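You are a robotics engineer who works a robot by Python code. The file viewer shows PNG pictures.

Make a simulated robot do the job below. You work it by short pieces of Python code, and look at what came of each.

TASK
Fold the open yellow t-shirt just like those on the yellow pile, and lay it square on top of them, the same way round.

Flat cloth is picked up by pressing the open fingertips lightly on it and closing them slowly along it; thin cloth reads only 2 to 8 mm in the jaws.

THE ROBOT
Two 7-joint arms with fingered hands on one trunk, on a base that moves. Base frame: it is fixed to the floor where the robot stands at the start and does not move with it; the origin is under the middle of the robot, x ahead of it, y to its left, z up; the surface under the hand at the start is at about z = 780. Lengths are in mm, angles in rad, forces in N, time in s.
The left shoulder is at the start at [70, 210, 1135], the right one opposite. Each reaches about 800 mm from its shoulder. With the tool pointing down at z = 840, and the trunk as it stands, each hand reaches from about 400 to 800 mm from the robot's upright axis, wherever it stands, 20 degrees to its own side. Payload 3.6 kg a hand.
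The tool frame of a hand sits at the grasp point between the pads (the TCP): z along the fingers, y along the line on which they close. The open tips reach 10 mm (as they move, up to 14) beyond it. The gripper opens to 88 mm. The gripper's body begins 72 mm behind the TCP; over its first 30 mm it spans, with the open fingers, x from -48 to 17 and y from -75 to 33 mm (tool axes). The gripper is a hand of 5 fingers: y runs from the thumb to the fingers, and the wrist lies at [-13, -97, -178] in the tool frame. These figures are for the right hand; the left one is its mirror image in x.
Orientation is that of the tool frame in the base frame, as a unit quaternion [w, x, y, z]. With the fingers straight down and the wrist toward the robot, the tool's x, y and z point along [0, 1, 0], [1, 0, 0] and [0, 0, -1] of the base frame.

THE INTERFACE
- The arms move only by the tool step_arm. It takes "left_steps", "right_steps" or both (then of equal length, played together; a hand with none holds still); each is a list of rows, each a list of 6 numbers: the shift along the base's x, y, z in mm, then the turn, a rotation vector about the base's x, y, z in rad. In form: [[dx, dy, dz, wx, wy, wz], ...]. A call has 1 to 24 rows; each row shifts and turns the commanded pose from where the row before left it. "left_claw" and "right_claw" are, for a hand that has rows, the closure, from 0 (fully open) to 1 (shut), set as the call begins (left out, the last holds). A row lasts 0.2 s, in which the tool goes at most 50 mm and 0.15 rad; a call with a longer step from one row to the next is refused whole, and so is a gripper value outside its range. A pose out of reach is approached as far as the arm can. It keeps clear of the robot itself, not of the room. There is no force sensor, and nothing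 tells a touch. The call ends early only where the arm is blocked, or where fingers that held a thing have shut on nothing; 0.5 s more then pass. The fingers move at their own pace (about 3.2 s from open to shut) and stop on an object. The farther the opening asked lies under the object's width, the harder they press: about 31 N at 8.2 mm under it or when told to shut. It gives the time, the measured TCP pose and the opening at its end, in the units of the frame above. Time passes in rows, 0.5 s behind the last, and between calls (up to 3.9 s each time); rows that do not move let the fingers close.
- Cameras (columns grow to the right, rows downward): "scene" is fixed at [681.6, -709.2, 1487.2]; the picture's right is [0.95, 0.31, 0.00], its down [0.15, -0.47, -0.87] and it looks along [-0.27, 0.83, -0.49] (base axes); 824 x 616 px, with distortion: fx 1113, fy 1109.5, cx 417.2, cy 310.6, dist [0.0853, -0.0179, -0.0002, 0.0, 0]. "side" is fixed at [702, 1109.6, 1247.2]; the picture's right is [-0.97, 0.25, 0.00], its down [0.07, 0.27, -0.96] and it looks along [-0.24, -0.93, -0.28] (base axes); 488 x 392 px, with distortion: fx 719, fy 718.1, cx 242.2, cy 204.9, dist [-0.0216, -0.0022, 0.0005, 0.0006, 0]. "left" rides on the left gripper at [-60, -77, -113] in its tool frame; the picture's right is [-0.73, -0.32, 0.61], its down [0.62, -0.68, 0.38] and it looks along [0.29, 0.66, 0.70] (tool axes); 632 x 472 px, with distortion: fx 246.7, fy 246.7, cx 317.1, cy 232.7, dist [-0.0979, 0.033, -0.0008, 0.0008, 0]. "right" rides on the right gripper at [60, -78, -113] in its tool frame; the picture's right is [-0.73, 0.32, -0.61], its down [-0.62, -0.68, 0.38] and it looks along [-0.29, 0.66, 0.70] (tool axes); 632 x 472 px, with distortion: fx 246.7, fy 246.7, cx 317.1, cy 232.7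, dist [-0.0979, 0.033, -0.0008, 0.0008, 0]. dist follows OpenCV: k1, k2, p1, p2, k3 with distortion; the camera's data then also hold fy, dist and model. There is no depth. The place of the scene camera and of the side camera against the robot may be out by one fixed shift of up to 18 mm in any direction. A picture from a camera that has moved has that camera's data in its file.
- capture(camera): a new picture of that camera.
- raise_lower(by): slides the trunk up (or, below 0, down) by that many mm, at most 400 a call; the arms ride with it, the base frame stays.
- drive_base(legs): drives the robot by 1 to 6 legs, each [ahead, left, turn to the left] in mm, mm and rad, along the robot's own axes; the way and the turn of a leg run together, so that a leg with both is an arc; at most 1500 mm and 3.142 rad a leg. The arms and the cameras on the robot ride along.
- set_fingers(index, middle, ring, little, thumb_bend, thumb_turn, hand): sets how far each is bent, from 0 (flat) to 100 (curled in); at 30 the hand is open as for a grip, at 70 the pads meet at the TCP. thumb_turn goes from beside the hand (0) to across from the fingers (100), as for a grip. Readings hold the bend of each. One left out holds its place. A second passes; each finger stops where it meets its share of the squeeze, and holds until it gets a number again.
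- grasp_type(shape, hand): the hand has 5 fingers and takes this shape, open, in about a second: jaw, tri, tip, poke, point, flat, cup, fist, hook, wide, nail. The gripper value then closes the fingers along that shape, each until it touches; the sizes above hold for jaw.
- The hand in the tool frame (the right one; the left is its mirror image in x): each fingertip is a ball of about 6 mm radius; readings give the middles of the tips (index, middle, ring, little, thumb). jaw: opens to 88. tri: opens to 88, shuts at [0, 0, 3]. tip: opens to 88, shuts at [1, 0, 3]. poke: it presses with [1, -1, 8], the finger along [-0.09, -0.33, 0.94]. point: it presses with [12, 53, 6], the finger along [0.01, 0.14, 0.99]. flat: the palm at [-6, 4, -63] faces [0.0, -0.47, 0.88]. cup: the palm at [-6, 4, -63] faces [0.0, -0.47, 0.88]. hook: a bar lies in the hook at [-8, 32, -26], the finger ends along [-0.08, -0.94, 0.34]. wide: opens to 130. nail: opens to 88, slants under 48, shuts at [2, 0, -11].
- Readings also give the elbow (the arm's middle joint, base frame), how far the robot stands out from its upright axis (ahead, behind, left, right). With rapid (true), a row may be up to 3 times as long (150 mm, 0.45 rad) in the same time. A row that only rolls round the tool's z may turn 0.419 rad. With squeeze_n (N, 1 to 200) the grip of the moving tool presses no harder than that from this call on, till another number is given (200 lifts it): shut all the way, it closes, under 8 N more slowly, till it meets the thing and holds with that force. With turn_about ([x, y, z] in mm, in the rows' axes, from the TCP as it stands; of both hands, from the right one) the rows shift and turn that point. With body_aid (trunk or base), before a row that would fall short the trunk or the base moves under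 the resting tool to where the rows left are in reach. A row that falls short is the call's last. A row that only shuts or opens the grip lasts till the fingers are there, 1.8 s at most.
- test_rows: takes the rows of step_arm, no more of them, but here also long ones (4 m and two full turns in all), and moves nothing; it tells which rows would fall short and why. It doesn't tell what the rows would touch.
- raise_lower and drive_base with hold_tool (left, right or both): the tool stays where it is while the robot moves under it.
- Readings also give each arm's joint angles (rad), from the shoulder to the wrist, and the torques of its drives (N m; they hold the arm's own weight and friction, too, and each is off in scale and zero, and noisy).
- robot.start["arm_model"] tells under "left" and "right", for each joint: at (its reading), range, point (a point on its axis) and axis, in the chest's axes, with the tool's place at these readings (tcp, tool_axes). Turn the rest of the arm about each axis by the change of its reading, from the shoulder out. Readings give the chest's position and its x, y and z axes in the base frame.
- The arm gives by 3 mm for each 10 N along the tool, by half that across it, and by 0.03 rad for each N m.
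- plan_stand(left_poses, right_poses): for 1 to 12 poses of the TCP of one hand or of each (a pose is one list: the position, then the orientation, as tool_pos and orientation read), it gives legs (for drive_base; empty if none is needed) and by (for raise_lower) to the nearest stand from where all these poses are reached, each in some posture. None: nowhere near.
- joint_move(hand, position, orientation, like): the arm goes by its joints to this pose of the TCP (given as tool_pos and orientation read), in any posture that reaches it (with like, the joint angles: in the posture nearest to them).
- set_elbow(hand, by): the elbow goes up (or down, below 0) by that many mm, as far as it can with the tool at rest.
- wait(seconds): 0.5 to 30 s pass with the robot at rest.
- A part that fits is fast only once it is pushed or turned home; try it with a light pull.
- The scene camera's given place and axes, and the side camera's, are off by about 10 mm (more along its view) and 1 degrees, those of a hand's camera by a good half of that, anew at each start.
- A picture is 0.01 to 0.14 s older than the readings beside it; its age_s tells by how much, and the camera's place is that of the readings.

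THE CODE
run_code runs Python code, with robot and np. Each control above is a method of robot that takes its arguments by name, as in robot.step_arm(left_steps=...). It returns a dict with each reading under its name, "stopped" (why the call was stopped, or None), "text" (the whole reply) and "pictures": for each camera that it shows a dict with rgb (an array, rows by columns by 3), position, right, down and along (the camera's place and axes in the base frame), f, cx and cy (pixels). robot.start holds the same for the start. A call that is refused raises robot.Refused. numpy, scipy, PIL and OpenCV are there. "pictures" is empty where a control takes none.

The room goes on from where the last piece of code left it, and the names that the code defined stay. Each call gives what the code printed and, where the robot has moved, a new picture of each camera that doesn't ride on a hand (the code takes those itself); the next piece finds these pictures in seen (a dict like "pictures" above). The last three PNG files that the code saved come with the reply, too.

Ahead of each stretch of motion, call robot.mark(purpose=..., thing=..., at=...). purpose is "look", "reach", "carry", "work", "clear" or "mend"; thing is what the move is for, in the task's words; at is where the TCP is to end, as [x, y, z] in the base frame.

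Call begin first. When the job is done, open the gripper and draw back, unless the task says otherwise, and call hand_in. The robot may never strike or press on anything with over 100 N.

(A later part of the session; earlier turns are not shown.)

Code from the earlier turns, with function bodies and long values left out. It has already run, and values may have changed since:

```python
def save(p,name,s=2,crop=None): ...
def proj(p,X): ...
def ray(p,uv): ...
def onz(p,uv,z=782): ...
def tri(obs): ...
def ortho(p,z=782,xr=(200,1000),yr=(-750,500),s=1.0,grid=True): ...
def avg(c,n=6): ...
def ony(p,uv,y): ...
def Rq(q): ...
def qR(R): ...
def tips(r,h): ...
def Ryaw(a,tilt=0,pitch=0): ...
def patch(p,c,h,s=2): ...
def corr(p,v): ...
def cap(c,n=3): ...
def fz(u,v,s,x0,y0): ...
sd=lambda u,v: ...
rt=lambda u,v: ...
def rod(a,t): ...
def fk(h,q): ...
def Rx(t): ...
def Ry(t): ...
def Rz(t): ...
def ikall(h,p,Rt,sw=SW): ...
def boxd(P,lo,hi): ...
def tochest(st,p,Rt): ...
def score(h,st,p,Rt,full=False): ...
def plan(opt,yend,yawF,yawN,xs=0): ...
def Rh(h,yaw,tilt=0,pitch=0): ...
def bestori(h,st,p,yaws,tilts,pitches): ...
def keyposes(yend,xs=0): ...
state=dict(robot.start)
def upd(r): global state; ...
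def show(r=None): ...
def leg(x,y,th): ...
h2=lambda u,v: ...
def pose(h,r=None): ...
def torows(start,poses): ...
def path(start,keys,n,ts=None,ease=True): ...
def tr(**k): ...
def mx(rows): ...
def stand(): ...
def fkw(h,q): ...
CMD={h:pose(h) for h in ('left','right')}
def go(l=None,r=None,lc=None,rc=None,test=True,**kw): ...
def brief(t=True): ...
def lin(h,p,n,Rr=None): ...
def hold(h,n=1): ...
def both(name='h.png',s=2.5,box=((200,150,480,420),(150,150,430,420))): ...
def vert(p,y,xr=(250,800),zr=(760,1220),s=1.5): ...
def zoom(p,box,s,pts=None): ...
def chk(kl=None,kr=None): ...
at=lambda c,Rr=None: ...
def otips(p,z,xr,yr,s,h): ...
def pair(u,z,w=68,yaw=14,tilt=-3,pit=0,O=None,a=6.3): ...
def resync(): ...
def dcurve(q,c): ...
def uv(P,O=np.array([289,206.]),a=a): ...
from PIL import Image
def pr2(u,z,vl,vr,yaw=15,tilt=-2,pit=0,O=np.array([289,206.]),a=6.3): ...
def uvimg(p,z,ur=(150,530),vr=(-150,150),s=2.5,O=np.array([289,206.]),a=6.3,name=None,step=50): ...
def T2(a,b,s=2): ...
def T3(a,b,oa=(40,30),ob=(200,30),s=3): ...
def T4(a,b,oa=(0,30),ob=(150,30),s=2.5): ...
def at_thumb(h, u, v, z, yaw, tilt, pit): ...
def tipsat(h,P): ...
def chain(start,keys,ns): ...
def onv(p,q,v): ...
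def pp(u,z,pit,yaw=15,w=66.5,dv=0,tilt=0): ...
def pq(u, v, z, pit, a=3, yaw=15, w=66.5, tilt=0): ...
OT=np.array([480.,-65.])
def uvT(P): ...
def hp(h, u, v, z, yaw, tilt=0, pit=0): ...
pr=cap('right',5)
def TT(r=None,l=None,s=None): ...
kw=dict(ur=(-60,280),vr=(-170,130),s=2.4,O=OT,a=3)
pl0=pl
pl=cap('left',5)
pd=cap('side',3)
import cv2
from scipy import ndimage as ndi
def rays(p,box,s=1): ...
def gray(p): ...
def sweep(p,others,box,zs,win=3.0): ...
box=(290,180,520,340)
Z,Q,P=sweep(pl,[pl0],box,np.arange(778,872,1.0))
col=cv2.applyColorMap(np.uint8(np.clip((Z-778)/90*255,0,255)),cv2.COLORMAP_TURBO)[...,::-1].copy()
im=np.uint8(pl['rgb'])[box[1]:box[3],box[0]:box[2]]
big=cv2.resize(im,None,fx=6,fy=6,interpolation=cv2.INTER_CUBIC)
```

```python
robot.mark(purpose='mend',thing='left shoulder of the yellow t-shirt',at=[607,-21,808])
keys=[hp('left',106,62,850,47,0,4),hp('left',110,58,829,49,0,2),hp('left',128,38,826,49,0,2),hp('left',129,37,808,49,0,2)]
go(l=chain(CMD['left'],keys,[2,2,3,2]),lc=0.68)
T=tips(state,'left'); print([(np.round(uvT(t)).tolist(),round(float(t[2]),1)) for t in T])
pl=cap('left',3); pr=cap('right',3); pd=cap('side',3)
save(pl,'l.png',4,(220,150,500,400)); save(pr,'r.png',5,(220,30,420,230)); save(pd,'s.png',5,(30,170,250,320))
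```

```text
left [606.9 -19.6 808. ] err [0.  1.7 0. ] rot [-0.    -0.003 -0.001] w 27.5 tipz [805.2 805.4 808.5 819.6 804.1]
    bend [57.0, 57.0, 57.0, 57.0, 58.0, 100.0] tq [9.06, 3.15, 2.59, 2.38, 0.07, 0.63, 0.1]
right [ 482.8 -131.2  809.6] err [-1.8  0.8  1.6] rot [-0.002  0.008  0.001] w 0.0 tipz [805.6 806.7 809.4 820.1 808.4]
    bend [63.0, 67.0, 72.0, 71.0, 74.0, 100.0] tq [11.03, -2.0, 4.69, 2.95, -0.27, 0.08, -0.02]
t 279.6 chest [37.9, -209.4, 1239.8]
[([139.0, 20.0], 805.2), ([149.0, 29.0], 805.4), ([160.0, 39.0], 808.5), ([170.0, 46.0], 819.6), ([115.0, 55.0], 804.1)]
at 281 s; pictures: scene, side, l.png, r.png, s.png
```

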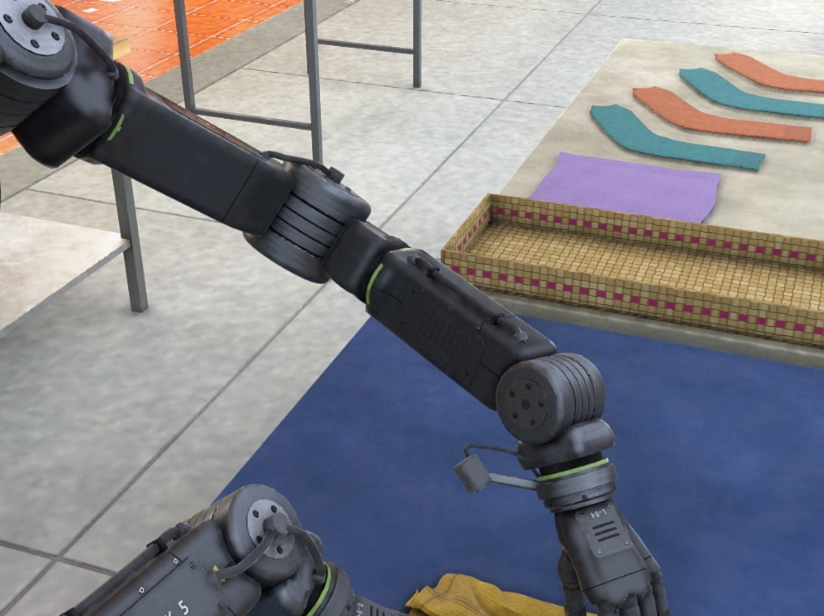

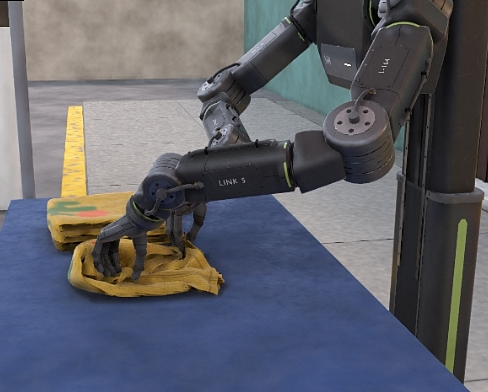

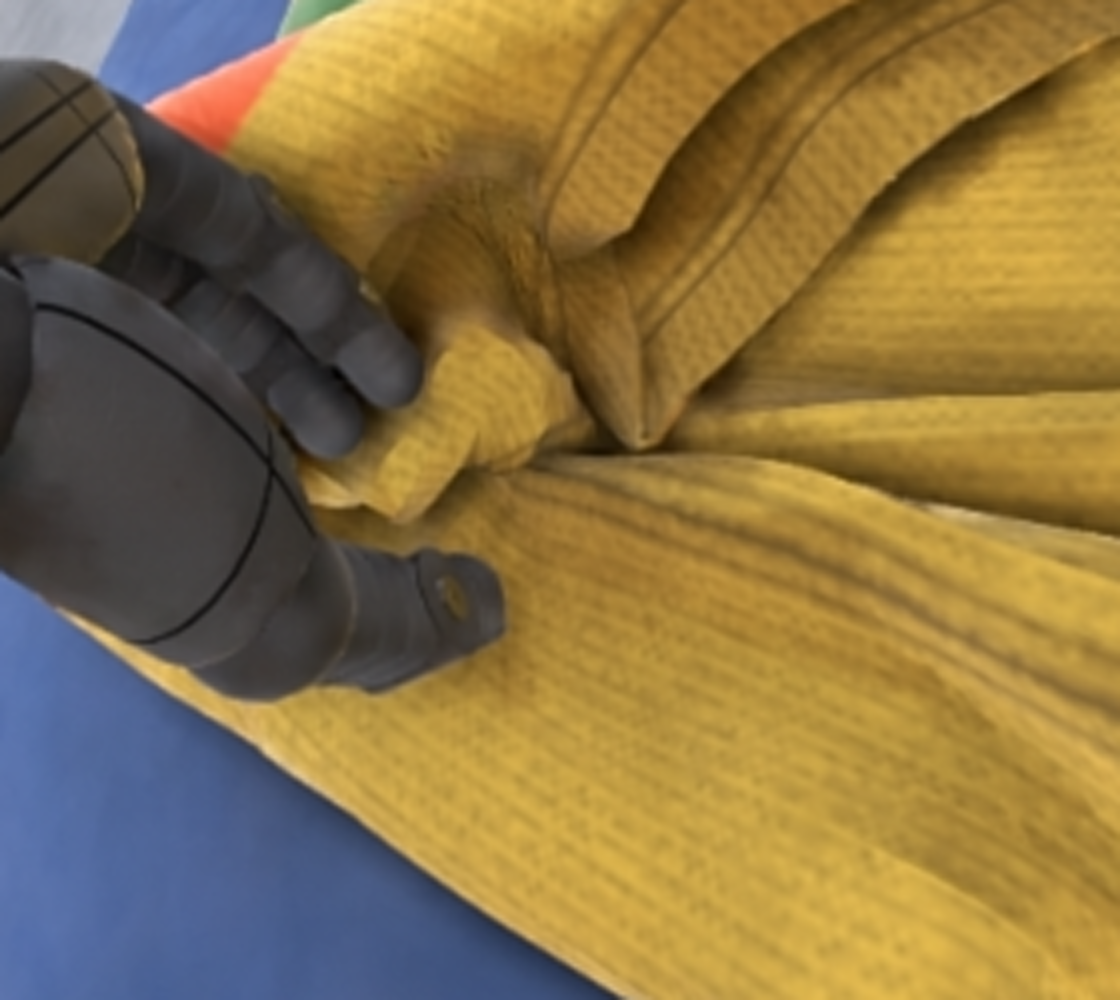

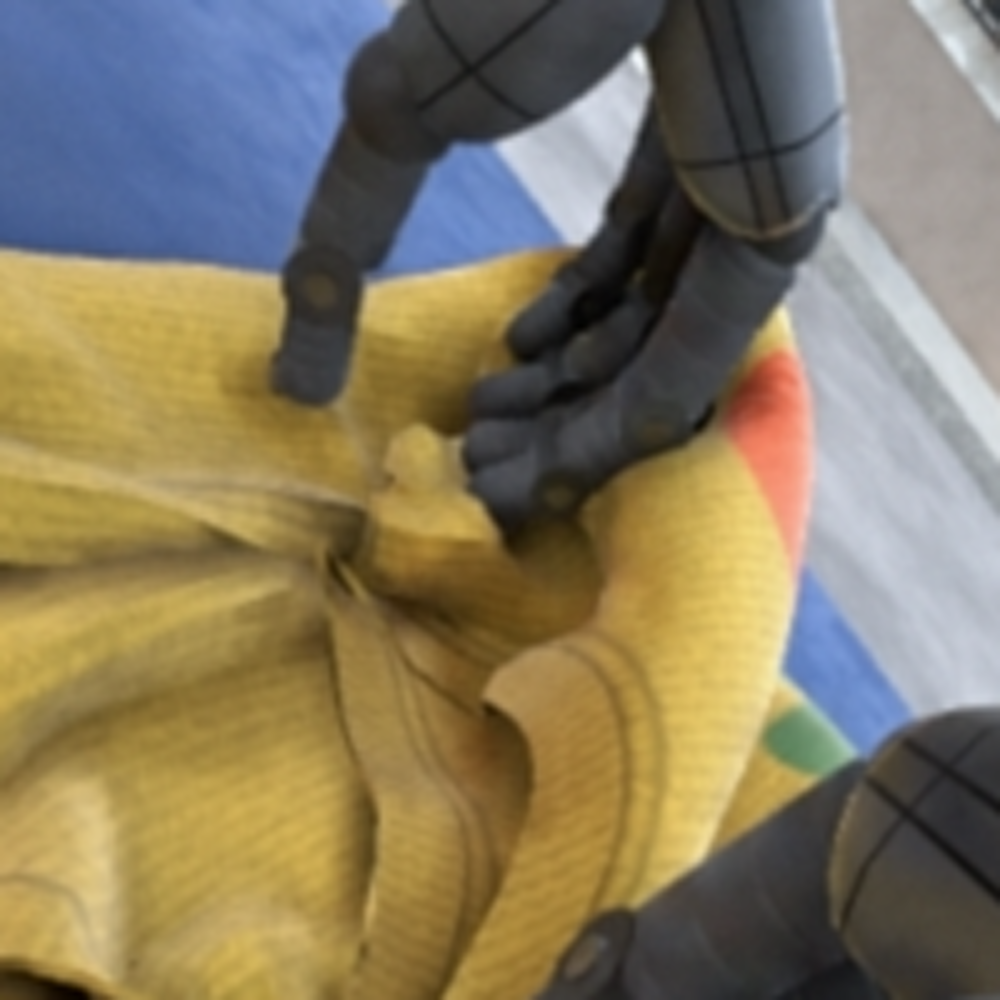

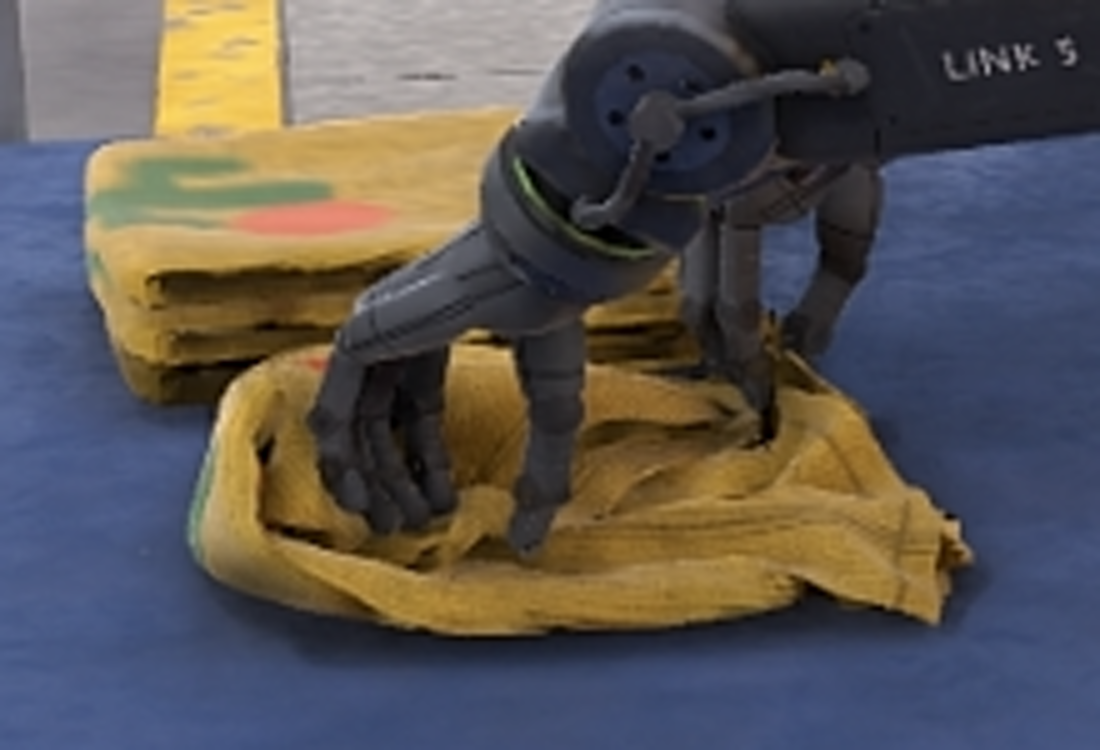

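```python
k=hp('left',128,33,802.5,49,0,2)
go(l=path(CMD['left'],[k],2,ease=False)+[k]*4,lc=1)
print(state['left_fingertips'])
pl=cap('left',2); save(pl,'l0.png',4,(220,150,500,400))
keys=[hp('left',120,38,822,47,0,2),hp('left',92,52,850,40,0,3)]
go(l=path(CMD['left'],keys,5))
pl=cap('left',3); pr=cap('right',3); pd=cap('side',3)
save(pl,'l.png',2); save(pr,'r.png',3,(40,0,440,330))
```

```text
left [606.3 -23.8 802.3] err [ 0.2  1.5 -0.2] rot [-0.    -0.003 -0.001] w 0.0 tipz [798.8 797.9 802.2 812.1 799.4]
    bend [69.0, 71.0, 72.0, 72.0, 32.0, 100.0] tq [9.53, 3.55, 2.5, 2.34, 0.08, 0.46, 0.11]
right [ 482.8 -131.2  809.5] err [-1.8  0.8  1.5] rot [-0.002  0.008  0.001] w 0.0 tipz [805.5 806.6 809.3 820.  808.3]
    bend [63.0, 67.0, 72.0, 71.0, 74.0, 100.0] tq [11.45, -2.3, 5.03, 3.37, -0.28, 0.09, 0.04]
t 284.0 chest [37.9, -209.5, 1239.8]
[[-6.3, 3.3, 3.6], [8.1, -0.6, 4.4], [22.8, -1.2, 0.1], [34.0, 0.0, -9.7], [1.1, -1.9, 2.8]]
left [569.2  -6.4 850.1] err [0.  1.9 0.1] rot [ 0.    -0.003 -0.   ] w 0.0 tipz [848.5 850.7 850.3 860.4 855. ]
    bend [72.0, 74.0, 71.0, 71.0, 70.0, 100.0] tq [8.44, 4.54, 3.07, 2.62, 0.08, 0.63, 0.08]
right [ 482.9 -131.3  809.5] err [-1.7  0.7  1.5] rot [-0.002  0.008  0.001] w 0.0 tipz [805.5 806.6 809.3 820.  808.3]
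    bend [63.0, 67.0, 72.0, 71.0, 74.0, 100.0] tq [11.15, -2.51, 4.75, 4.01, -0.35, 0.02, -0.01]
t 286.6 chest [37.8, -209.3, 1239.8]
at 288 s; pictures: scene, side, l0.png, l.png, r.png
```

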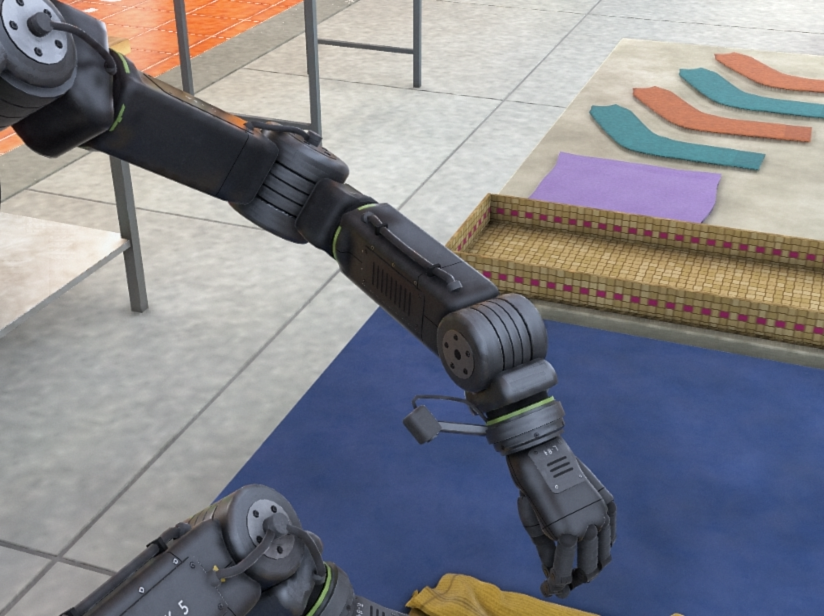

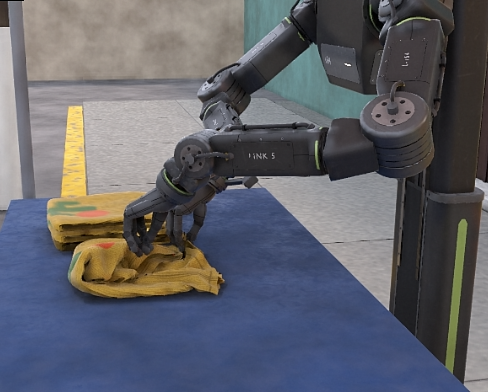

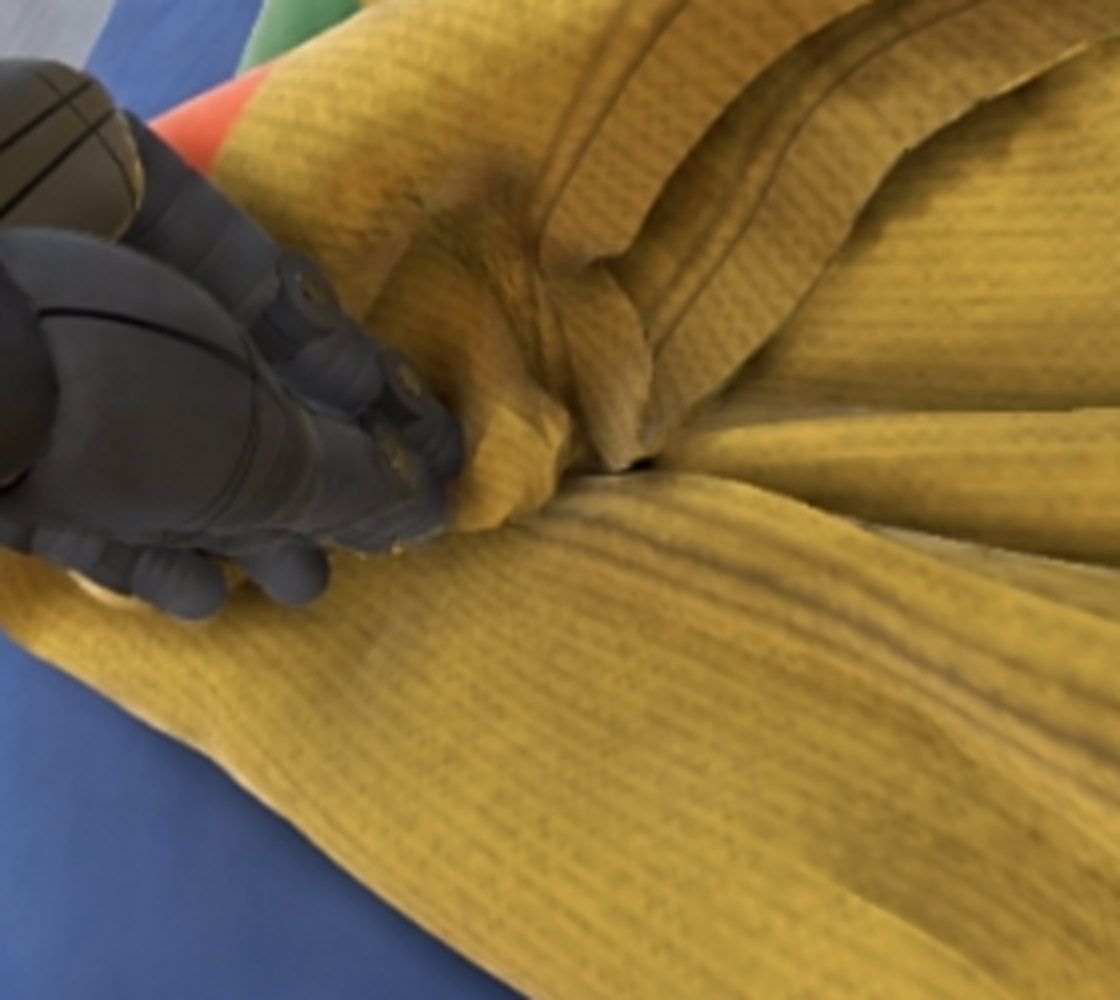

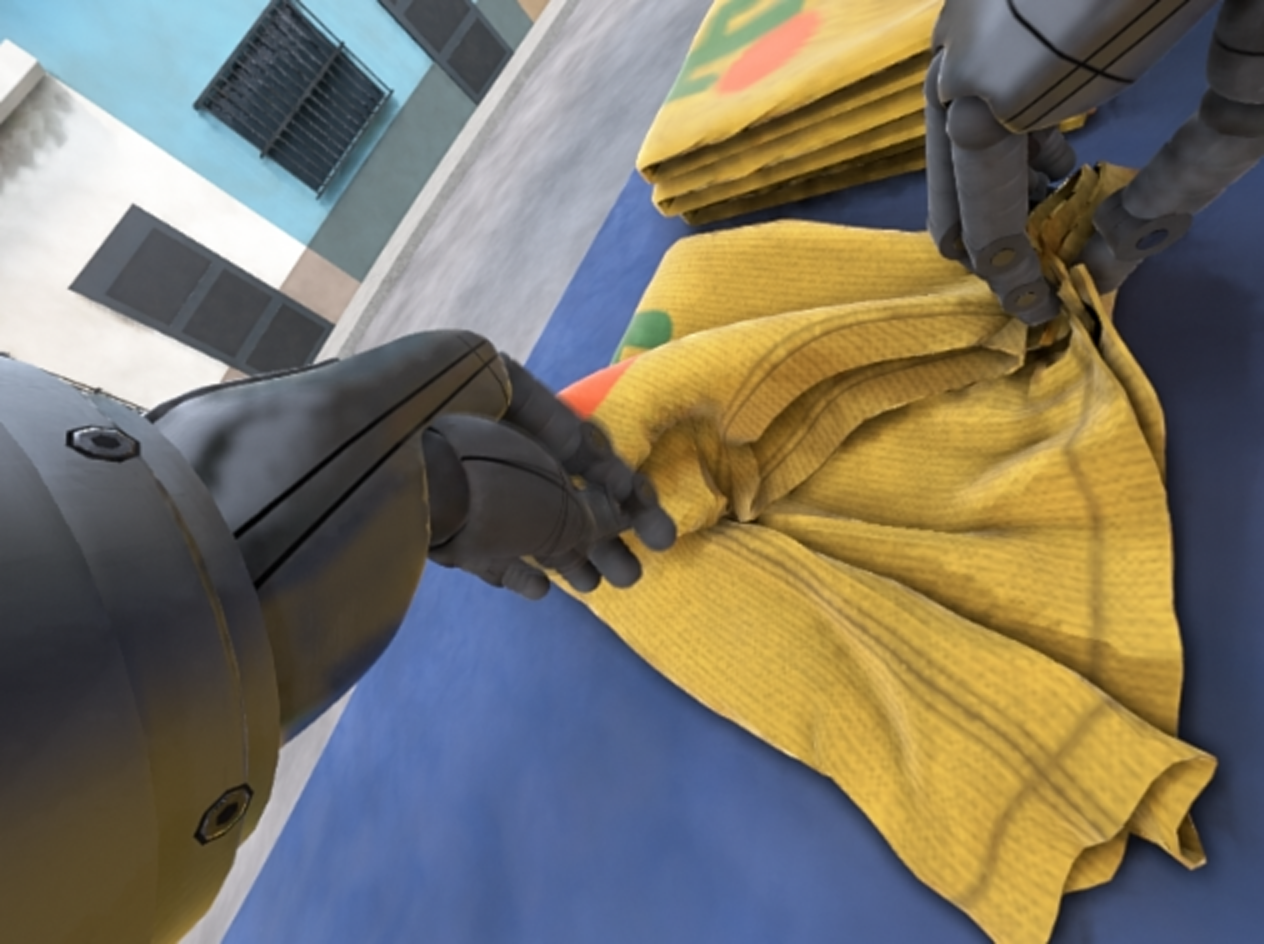

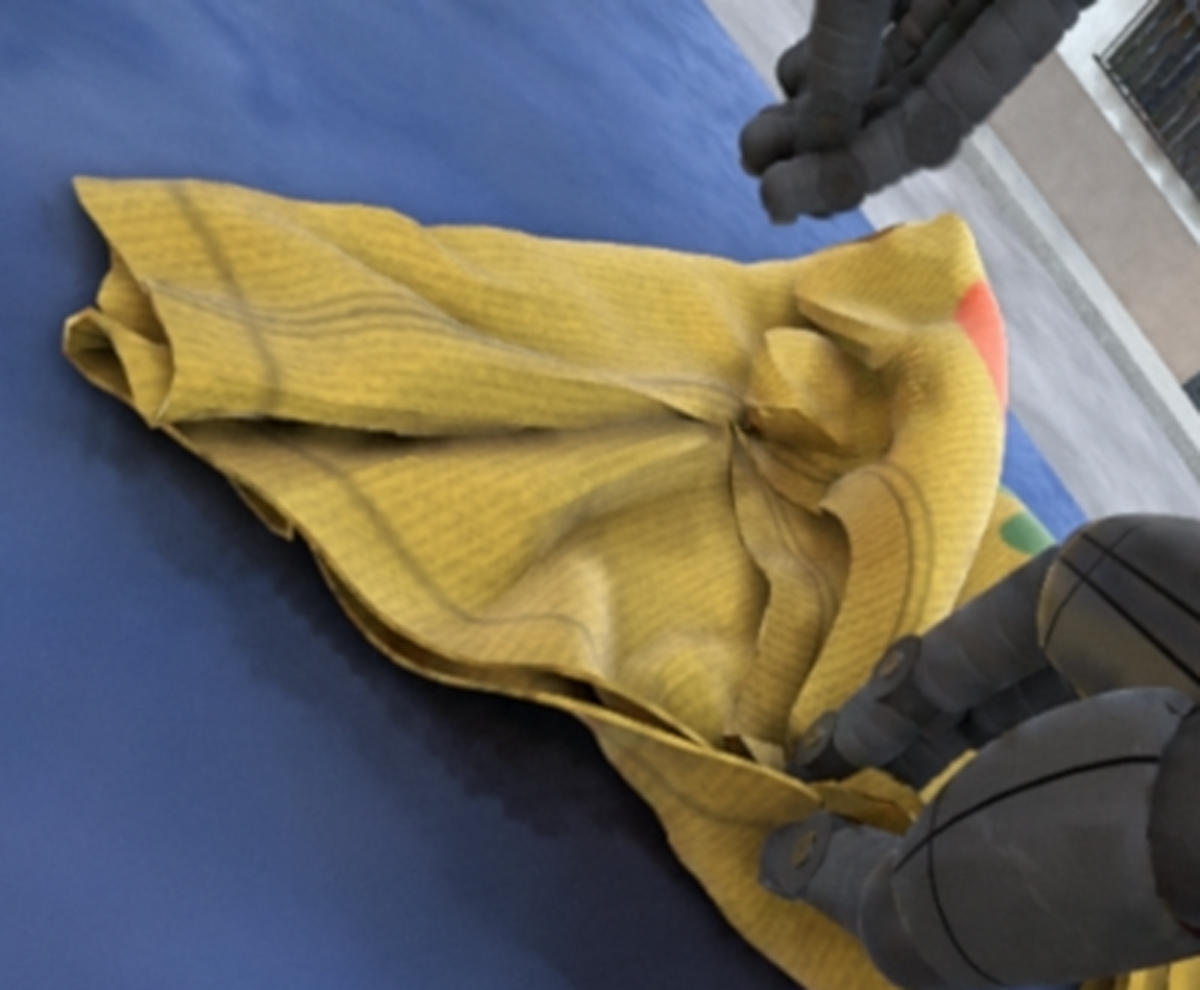

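```python
robot.mark(purpose='mend',thing='left shoulder of the yellow t-shirt',at=[590,-5,832])
go(l=path(CMD['left'],[hp('left',97,62,858,44,0,2)],6,ease=False),lc=0.66)
plA=cap('left',4)
go(l=path(CMD['left'],[hp('left',114,52,830,49,0,0)],3))
pl=cap('left',4); print(state['left_fingertips'],state['left_bend'])
def depthpic(p,others,box,zs=np.arange(778,872,1.0),s=6,dx=14,dy=10,f=None,name='d.png'):
    f=f or uvT
    Z,Q,P=sweep(p,others,box,zs)
    im=np.uint8(p['rgb'])[box[1]:box[3],box[0]:box[2]]
    big=cv2.resize(im,None,fx=s,fy=s,interpolation=cv2.INTER_CUBIC)
    for y in range(5,Z.shape[0],dy):
        for x in range(6,Z.shape[1],dx):
            if Q[y,x]>0.35:
                u_,v_=f(P[y,x]); cv2.circle(big,(x*s+3,y*s+3),2,(255,0,0),-1)
                cv2.putText(big,'%d,%d'%(u_,v_),(x*s-25,y*s-3),0,0.42,(0,0,0),1); cv2.putText(big,'%d'%Z[y,x],(x*s-12,y*s+18),0,0.45,(160,0,0),1)
    Image.fromarray(big).save(name); return Z,Q,P
_=depthpic(pl,[plA],(250,180,470,340))
save(pl,'l.png',5,(230,150,480,360))
pr=cap('right',3); save(pr,'r.png',5,(220,30,420,230))
```

```text
left [573.1   3.4 857.5] err [-0.5  1.4 -0.5] rot [-0.001 -0.002  0.001] w 30.2 tipz [855.5 855.5 857.7 868.6 854.5]
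    bend [56.0, 57.0, 56.0, 57.0, 56.0, 100.0] tq [8.26, 4.52, 3.24, 2.1, 0.16, 0.79, 0.09]
right [ 482.8 -131.2  809.5] err [-1.8  0.8  1.5] rot [-0.002  0.008  0.001] w 0.0 tipz [805.5 806.6 809.3 820.  808.3]
    bend [63.0, 67.0, 72.0, 71.0, 74.0, 100.0] tq [10.86, -1.99, 4.63, 3.85, -0.33, 0.11, -0.03]
t 289.6 chest [37.8, -209.2, 1239.8]
left [590.6  -5.5 829.3] err [-0.5  1.6 -0.7] rot [-0.002  0.006 -0.004] w 29.2 tipz [826.5 826.4 828.5 838.7 826.8]
    bend [56.0, 57.0, 56.0, 57.0, 57.0, 100.0] tq [9.76, 3.45, 2.84, 2.11, 0.05, 0.77, 0.07]
right [ 482.8 -131.2  809.5] err [-1.8  0.8  1.5] rot [-0.002  0.008  0.001] w 0.0 tipz [805.5 806.6 809.3 820.  808.3]
    bend [63.0, 67.0, 72.0, 71.0, 74.0, 100.0] tq [11.08, -3.06, 4.75, 3.79, -0.3, 0.09, 0.0]
t 291.2 chest [38.1, -209.4, 1239.8]
[[-5.2, 21.1, 2.8], [10.0, 20.7, 2.8], [22.8, 20.9, 0.6], [35.5, 23.4, -9.7], [-0.3, -21.2, 2.5]] [56.0, 57.0, 56.0, 57.0, 57.0, 100.0]
at 291 s; pictures: scene, side, d.png, l.png, r.png
```

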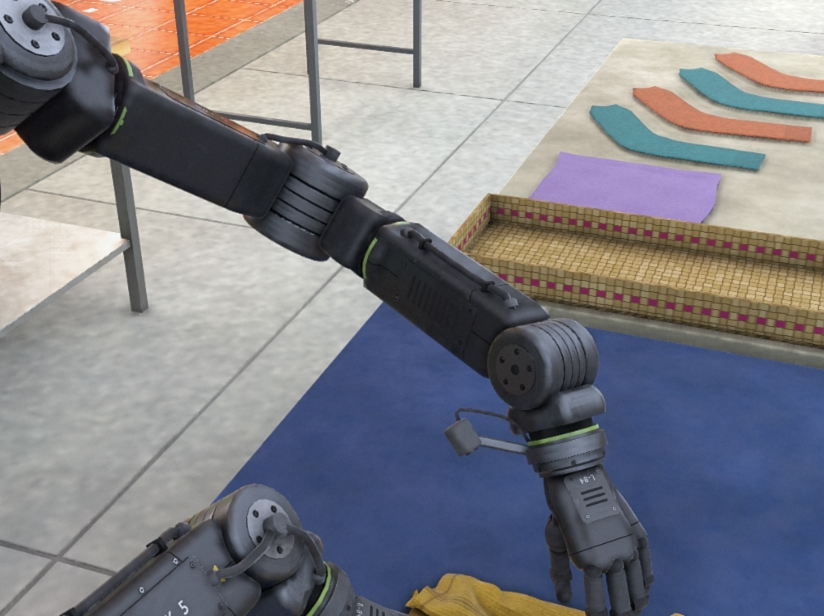

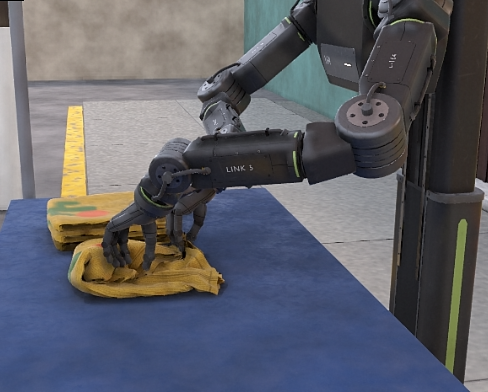

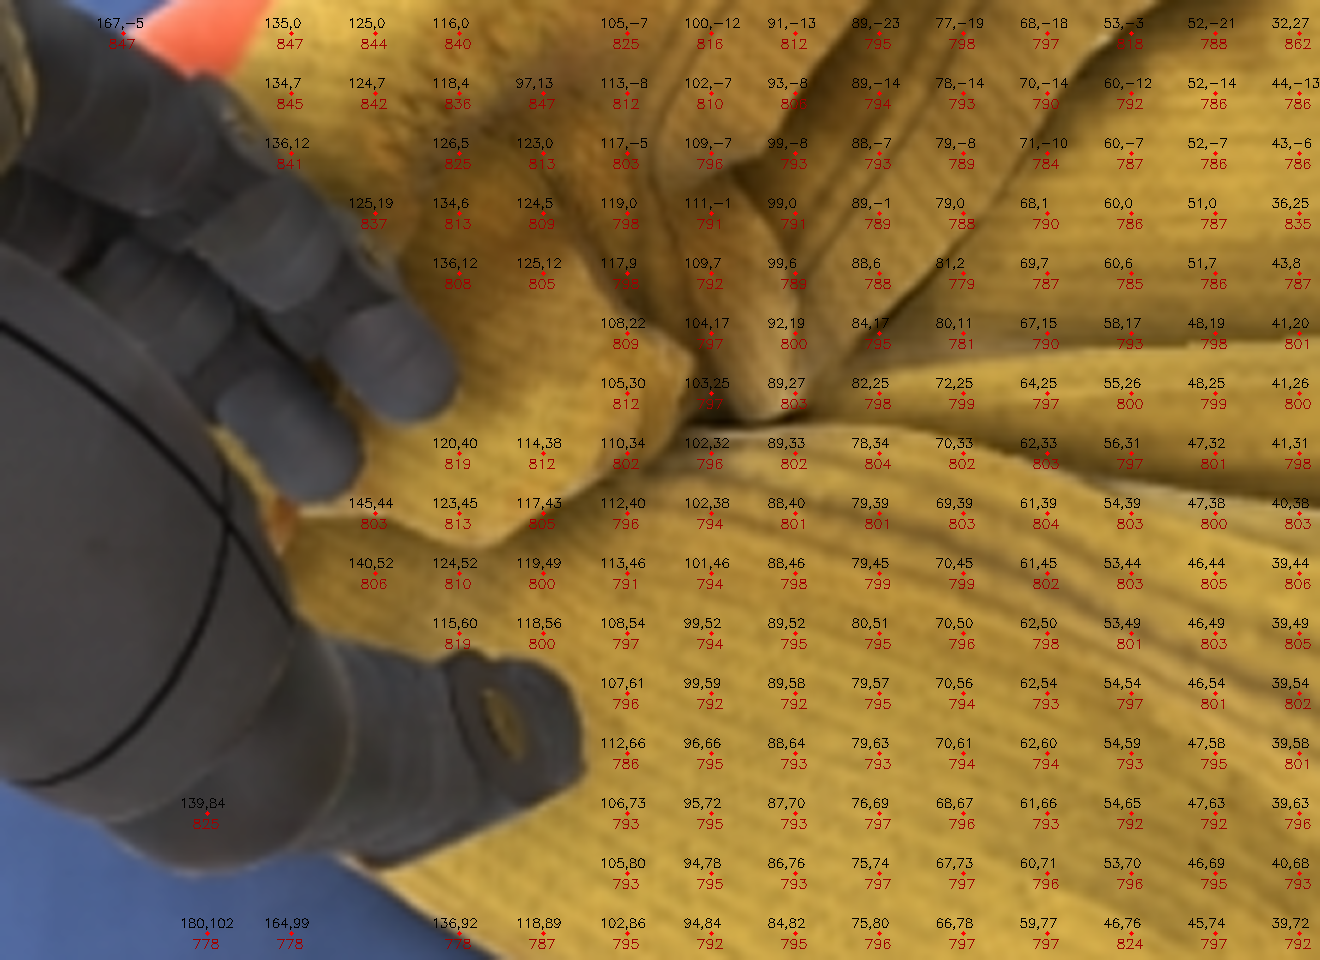

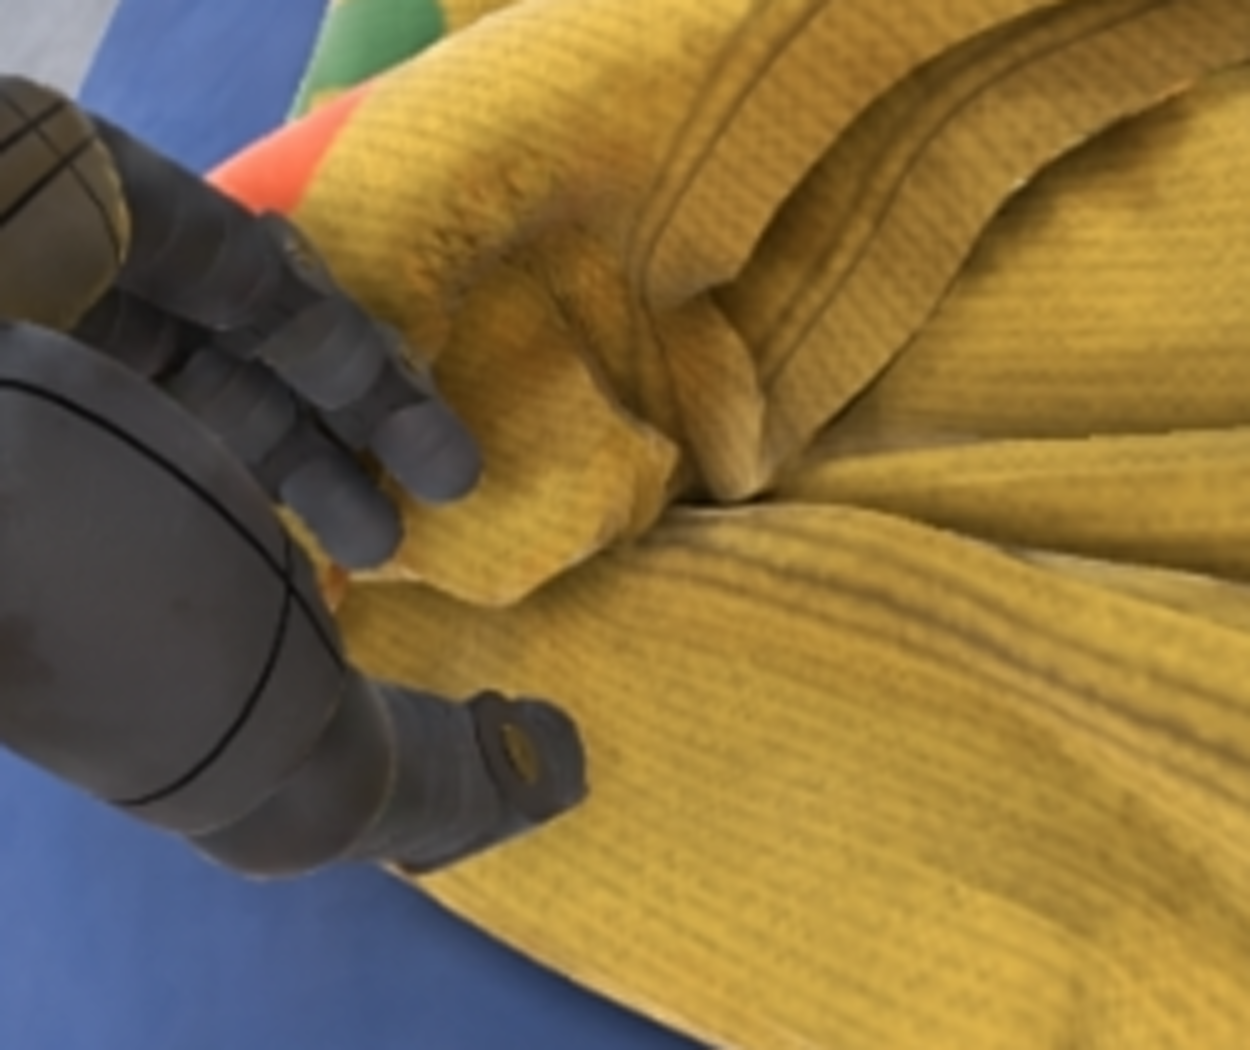

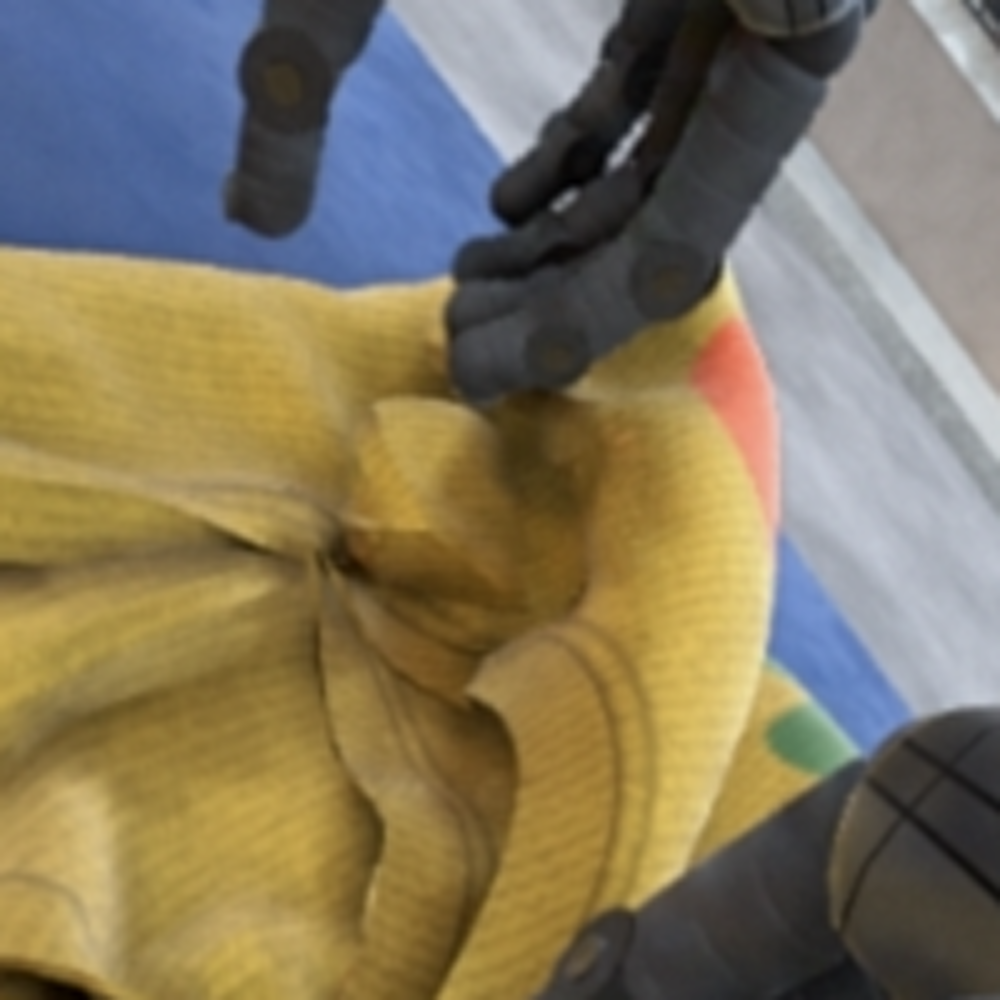

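```python
robot.mark(purpose='mend',thing='left shoulder of the yellow t-shirt',at=[612,-35,796])
keys=[hp('left',124,35,826,49,0,0),hp('left',134,23,820,49,0,0),hp('left',134,23,803,49,0,0),hp('left',134,23,795,49,0,0)]
go(l=chain(CMD['left'],keys,[2,2,2,2]),lc=0.73)
T=tips(state,'left'); print([(np.round(uvT(t)).tolist(),round(float(t[2]),1)) for t in T])
pl=cap('left',3); pr=cap('right',3); pd=cap('side',3)
save(pl,'l.png',5,(220,150,450,360)); save(pr,'r.png',5,(220,30,420,230)); save(pd,'s.png',5,(30,170,250,320))
```

```text
left [612.9 -33.7 798. ] err [0.3 1.3 3. ] rot [-0.003 -0.003 -0.001] w 24.0 tipz [795.2 796.1 797.9 808.6 795.6]
    bend [60.0, 61.0, 60.0, 59.0, 59.0, 100.0] tq [6.74, 2.76, 0.82, 1.66, -0.01, -0.17, 0.11]
right [ 482.5 -131.2  809.6] err [-2.1  0.8  1.6] rot [-0.002  0.008  0.001] w 0.0 tipz [805.6 806.7 809.4 820.1 808.4]
    bend [63.0, 67.0, 72.0, 71.0, 74.0, 100.0] tq [11.68, -2.74, 5.18, 3.52, -0.26, 0.19, 0.01]
t 293.5 chest [36.9, -209.6, 1239.9]
[([142.0, 9.0], 795.2), ([152.0, 17.0], 796.1), ([163.0, 26.0], 797.9), ([174.0, 32.0], 808.6), ([123.0, 38.0], 795.6)]
at 294 s; pictures: scene, side, l.png, r.png, s.png
```

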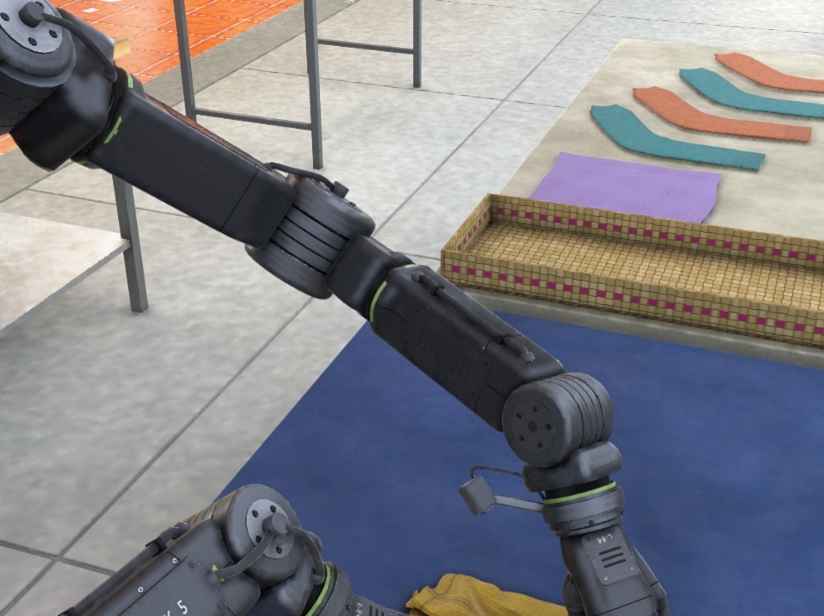

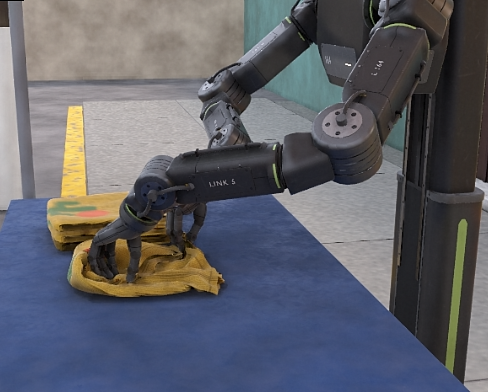

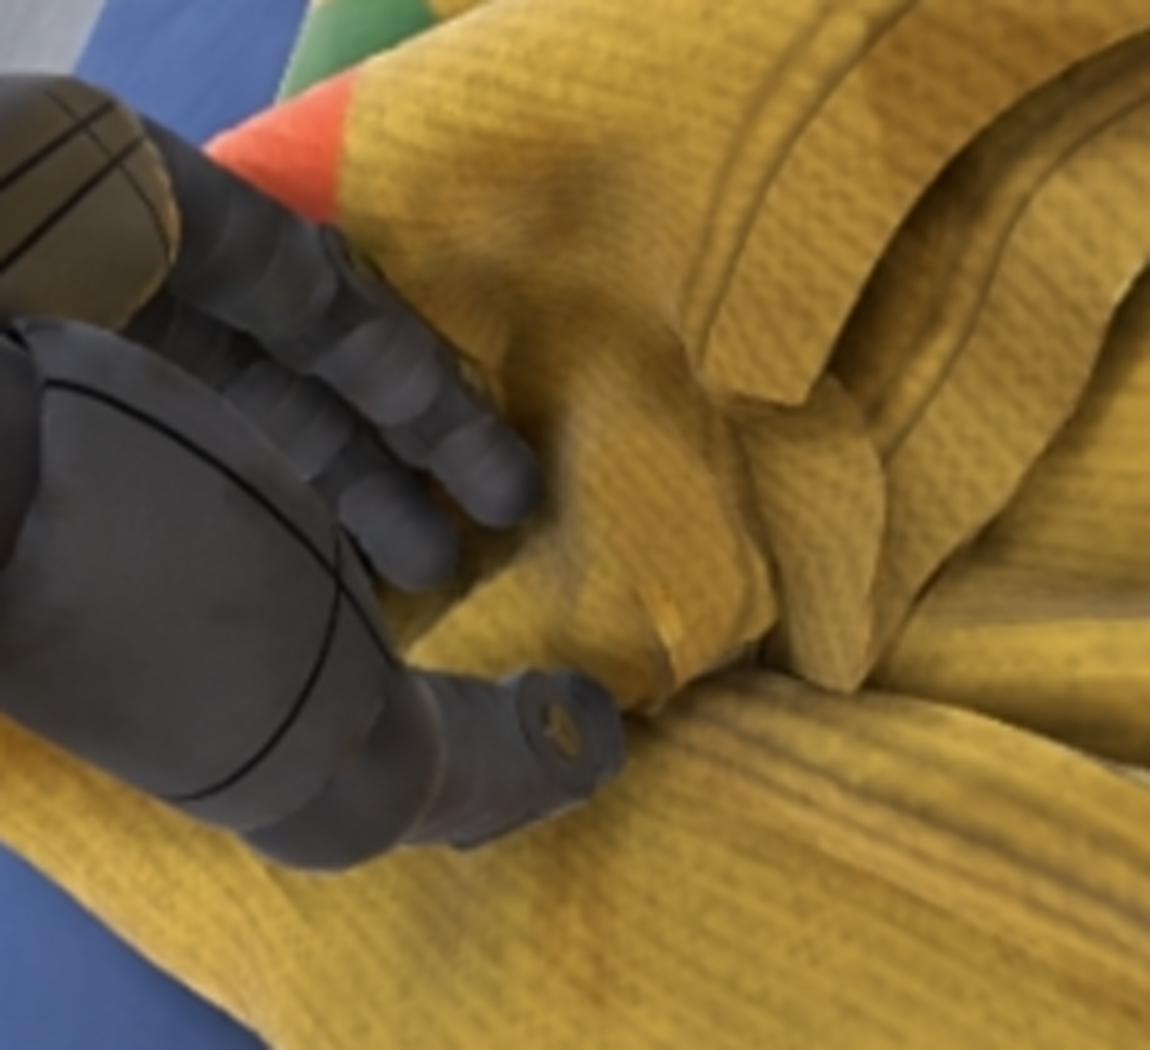

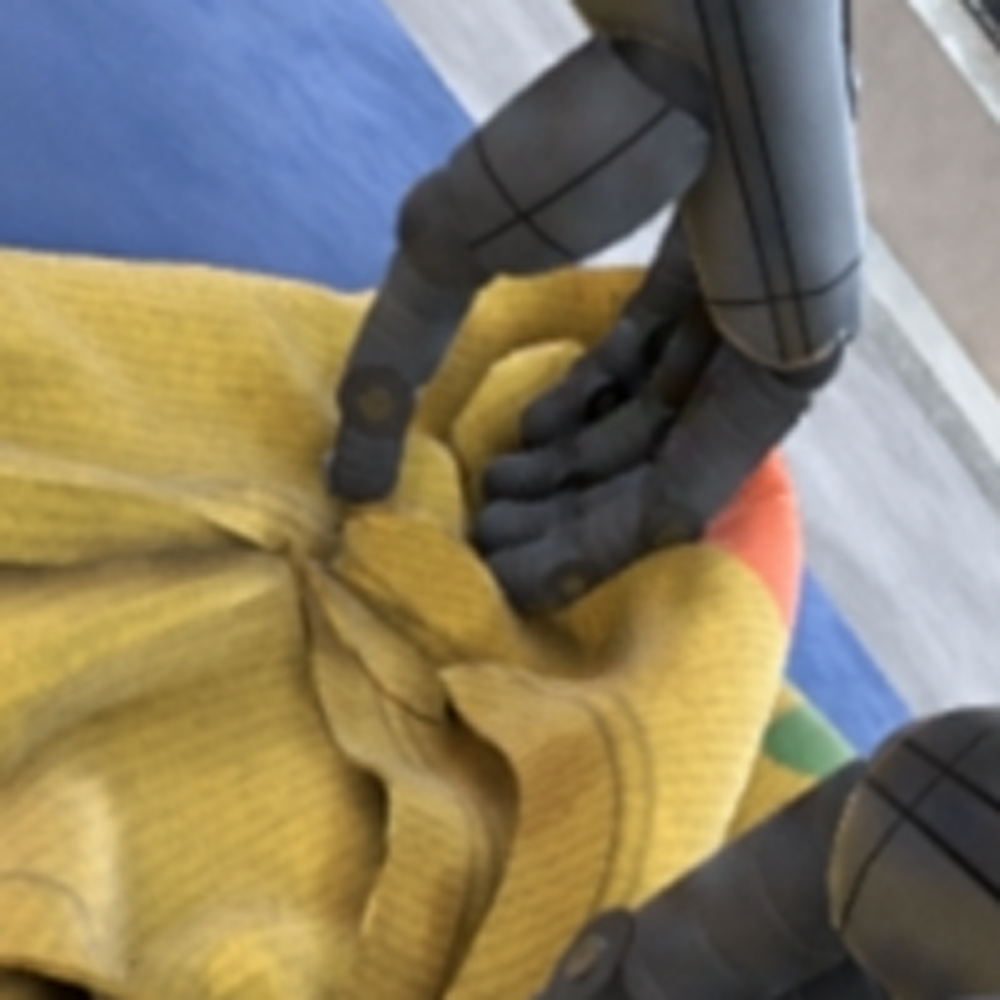

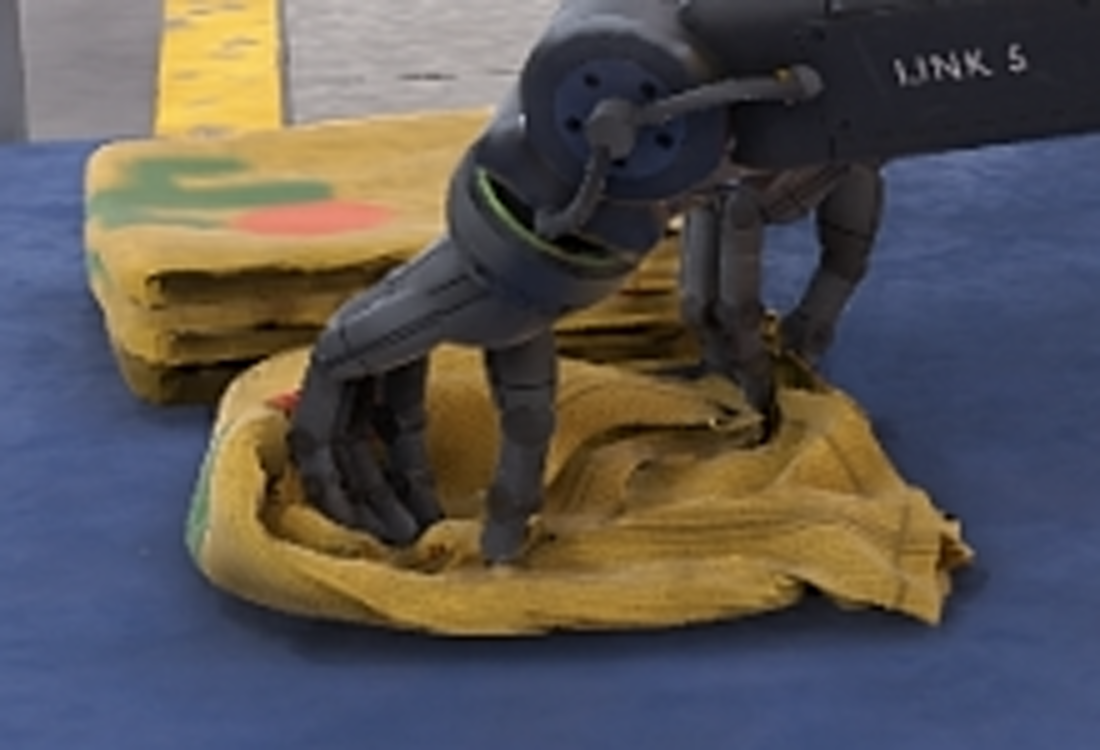

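```python
k=hp('left',133,24,795,49,0,5)
go(l=path(CMD['left'],[k],1,ease=False)+[k]*5,lc=1)
print(state['left_fingertips'])
pl=cap('left',3); pr=cap('right',3)
save(pl,'l.png',5,(220,150,450,360)); save(pr,'r.png',5,(220,30,420,230))
```

```text
left [612.6 -33.1 797.5] err [1.  1.  2.5] rot [ 0.001 -0.005 -0.003] w 0.0 tipz [793.5 797.1 795.5 807.8 793.9]
    bend [69.0, 71.0, 72.0, 72.0, 70.0, 100.0] tq [7.18, 4.14, 1.02, 0.99, -0.24, -0.71, 0.06]
right [ 482.7 -131.6  809.6] err [-1.9  0.4  1.6] rot [-0.002  0.008  0.001] w 0.0 tipz [805.6 806.7 809.4 820.1 808.4]
    bend [63.0, 67.0, 72.0, 71.0, 74.0, 100.0] tq [11.44, -2.09, 4.48, 3.94, -0.25, 0.1, -0.07]
t 295.2 chest [37.4, -210.1, 1240.0]
[[-6.2, 2.2, 4.2], [9.4, 6.7, 1.1], [24.5, -1.7, 2.0], [35.7, 1.5, -10.0], [-0.1, -8.4, 2.9]]
at 295 s; pictures: scene, side, l.png, r.png
```

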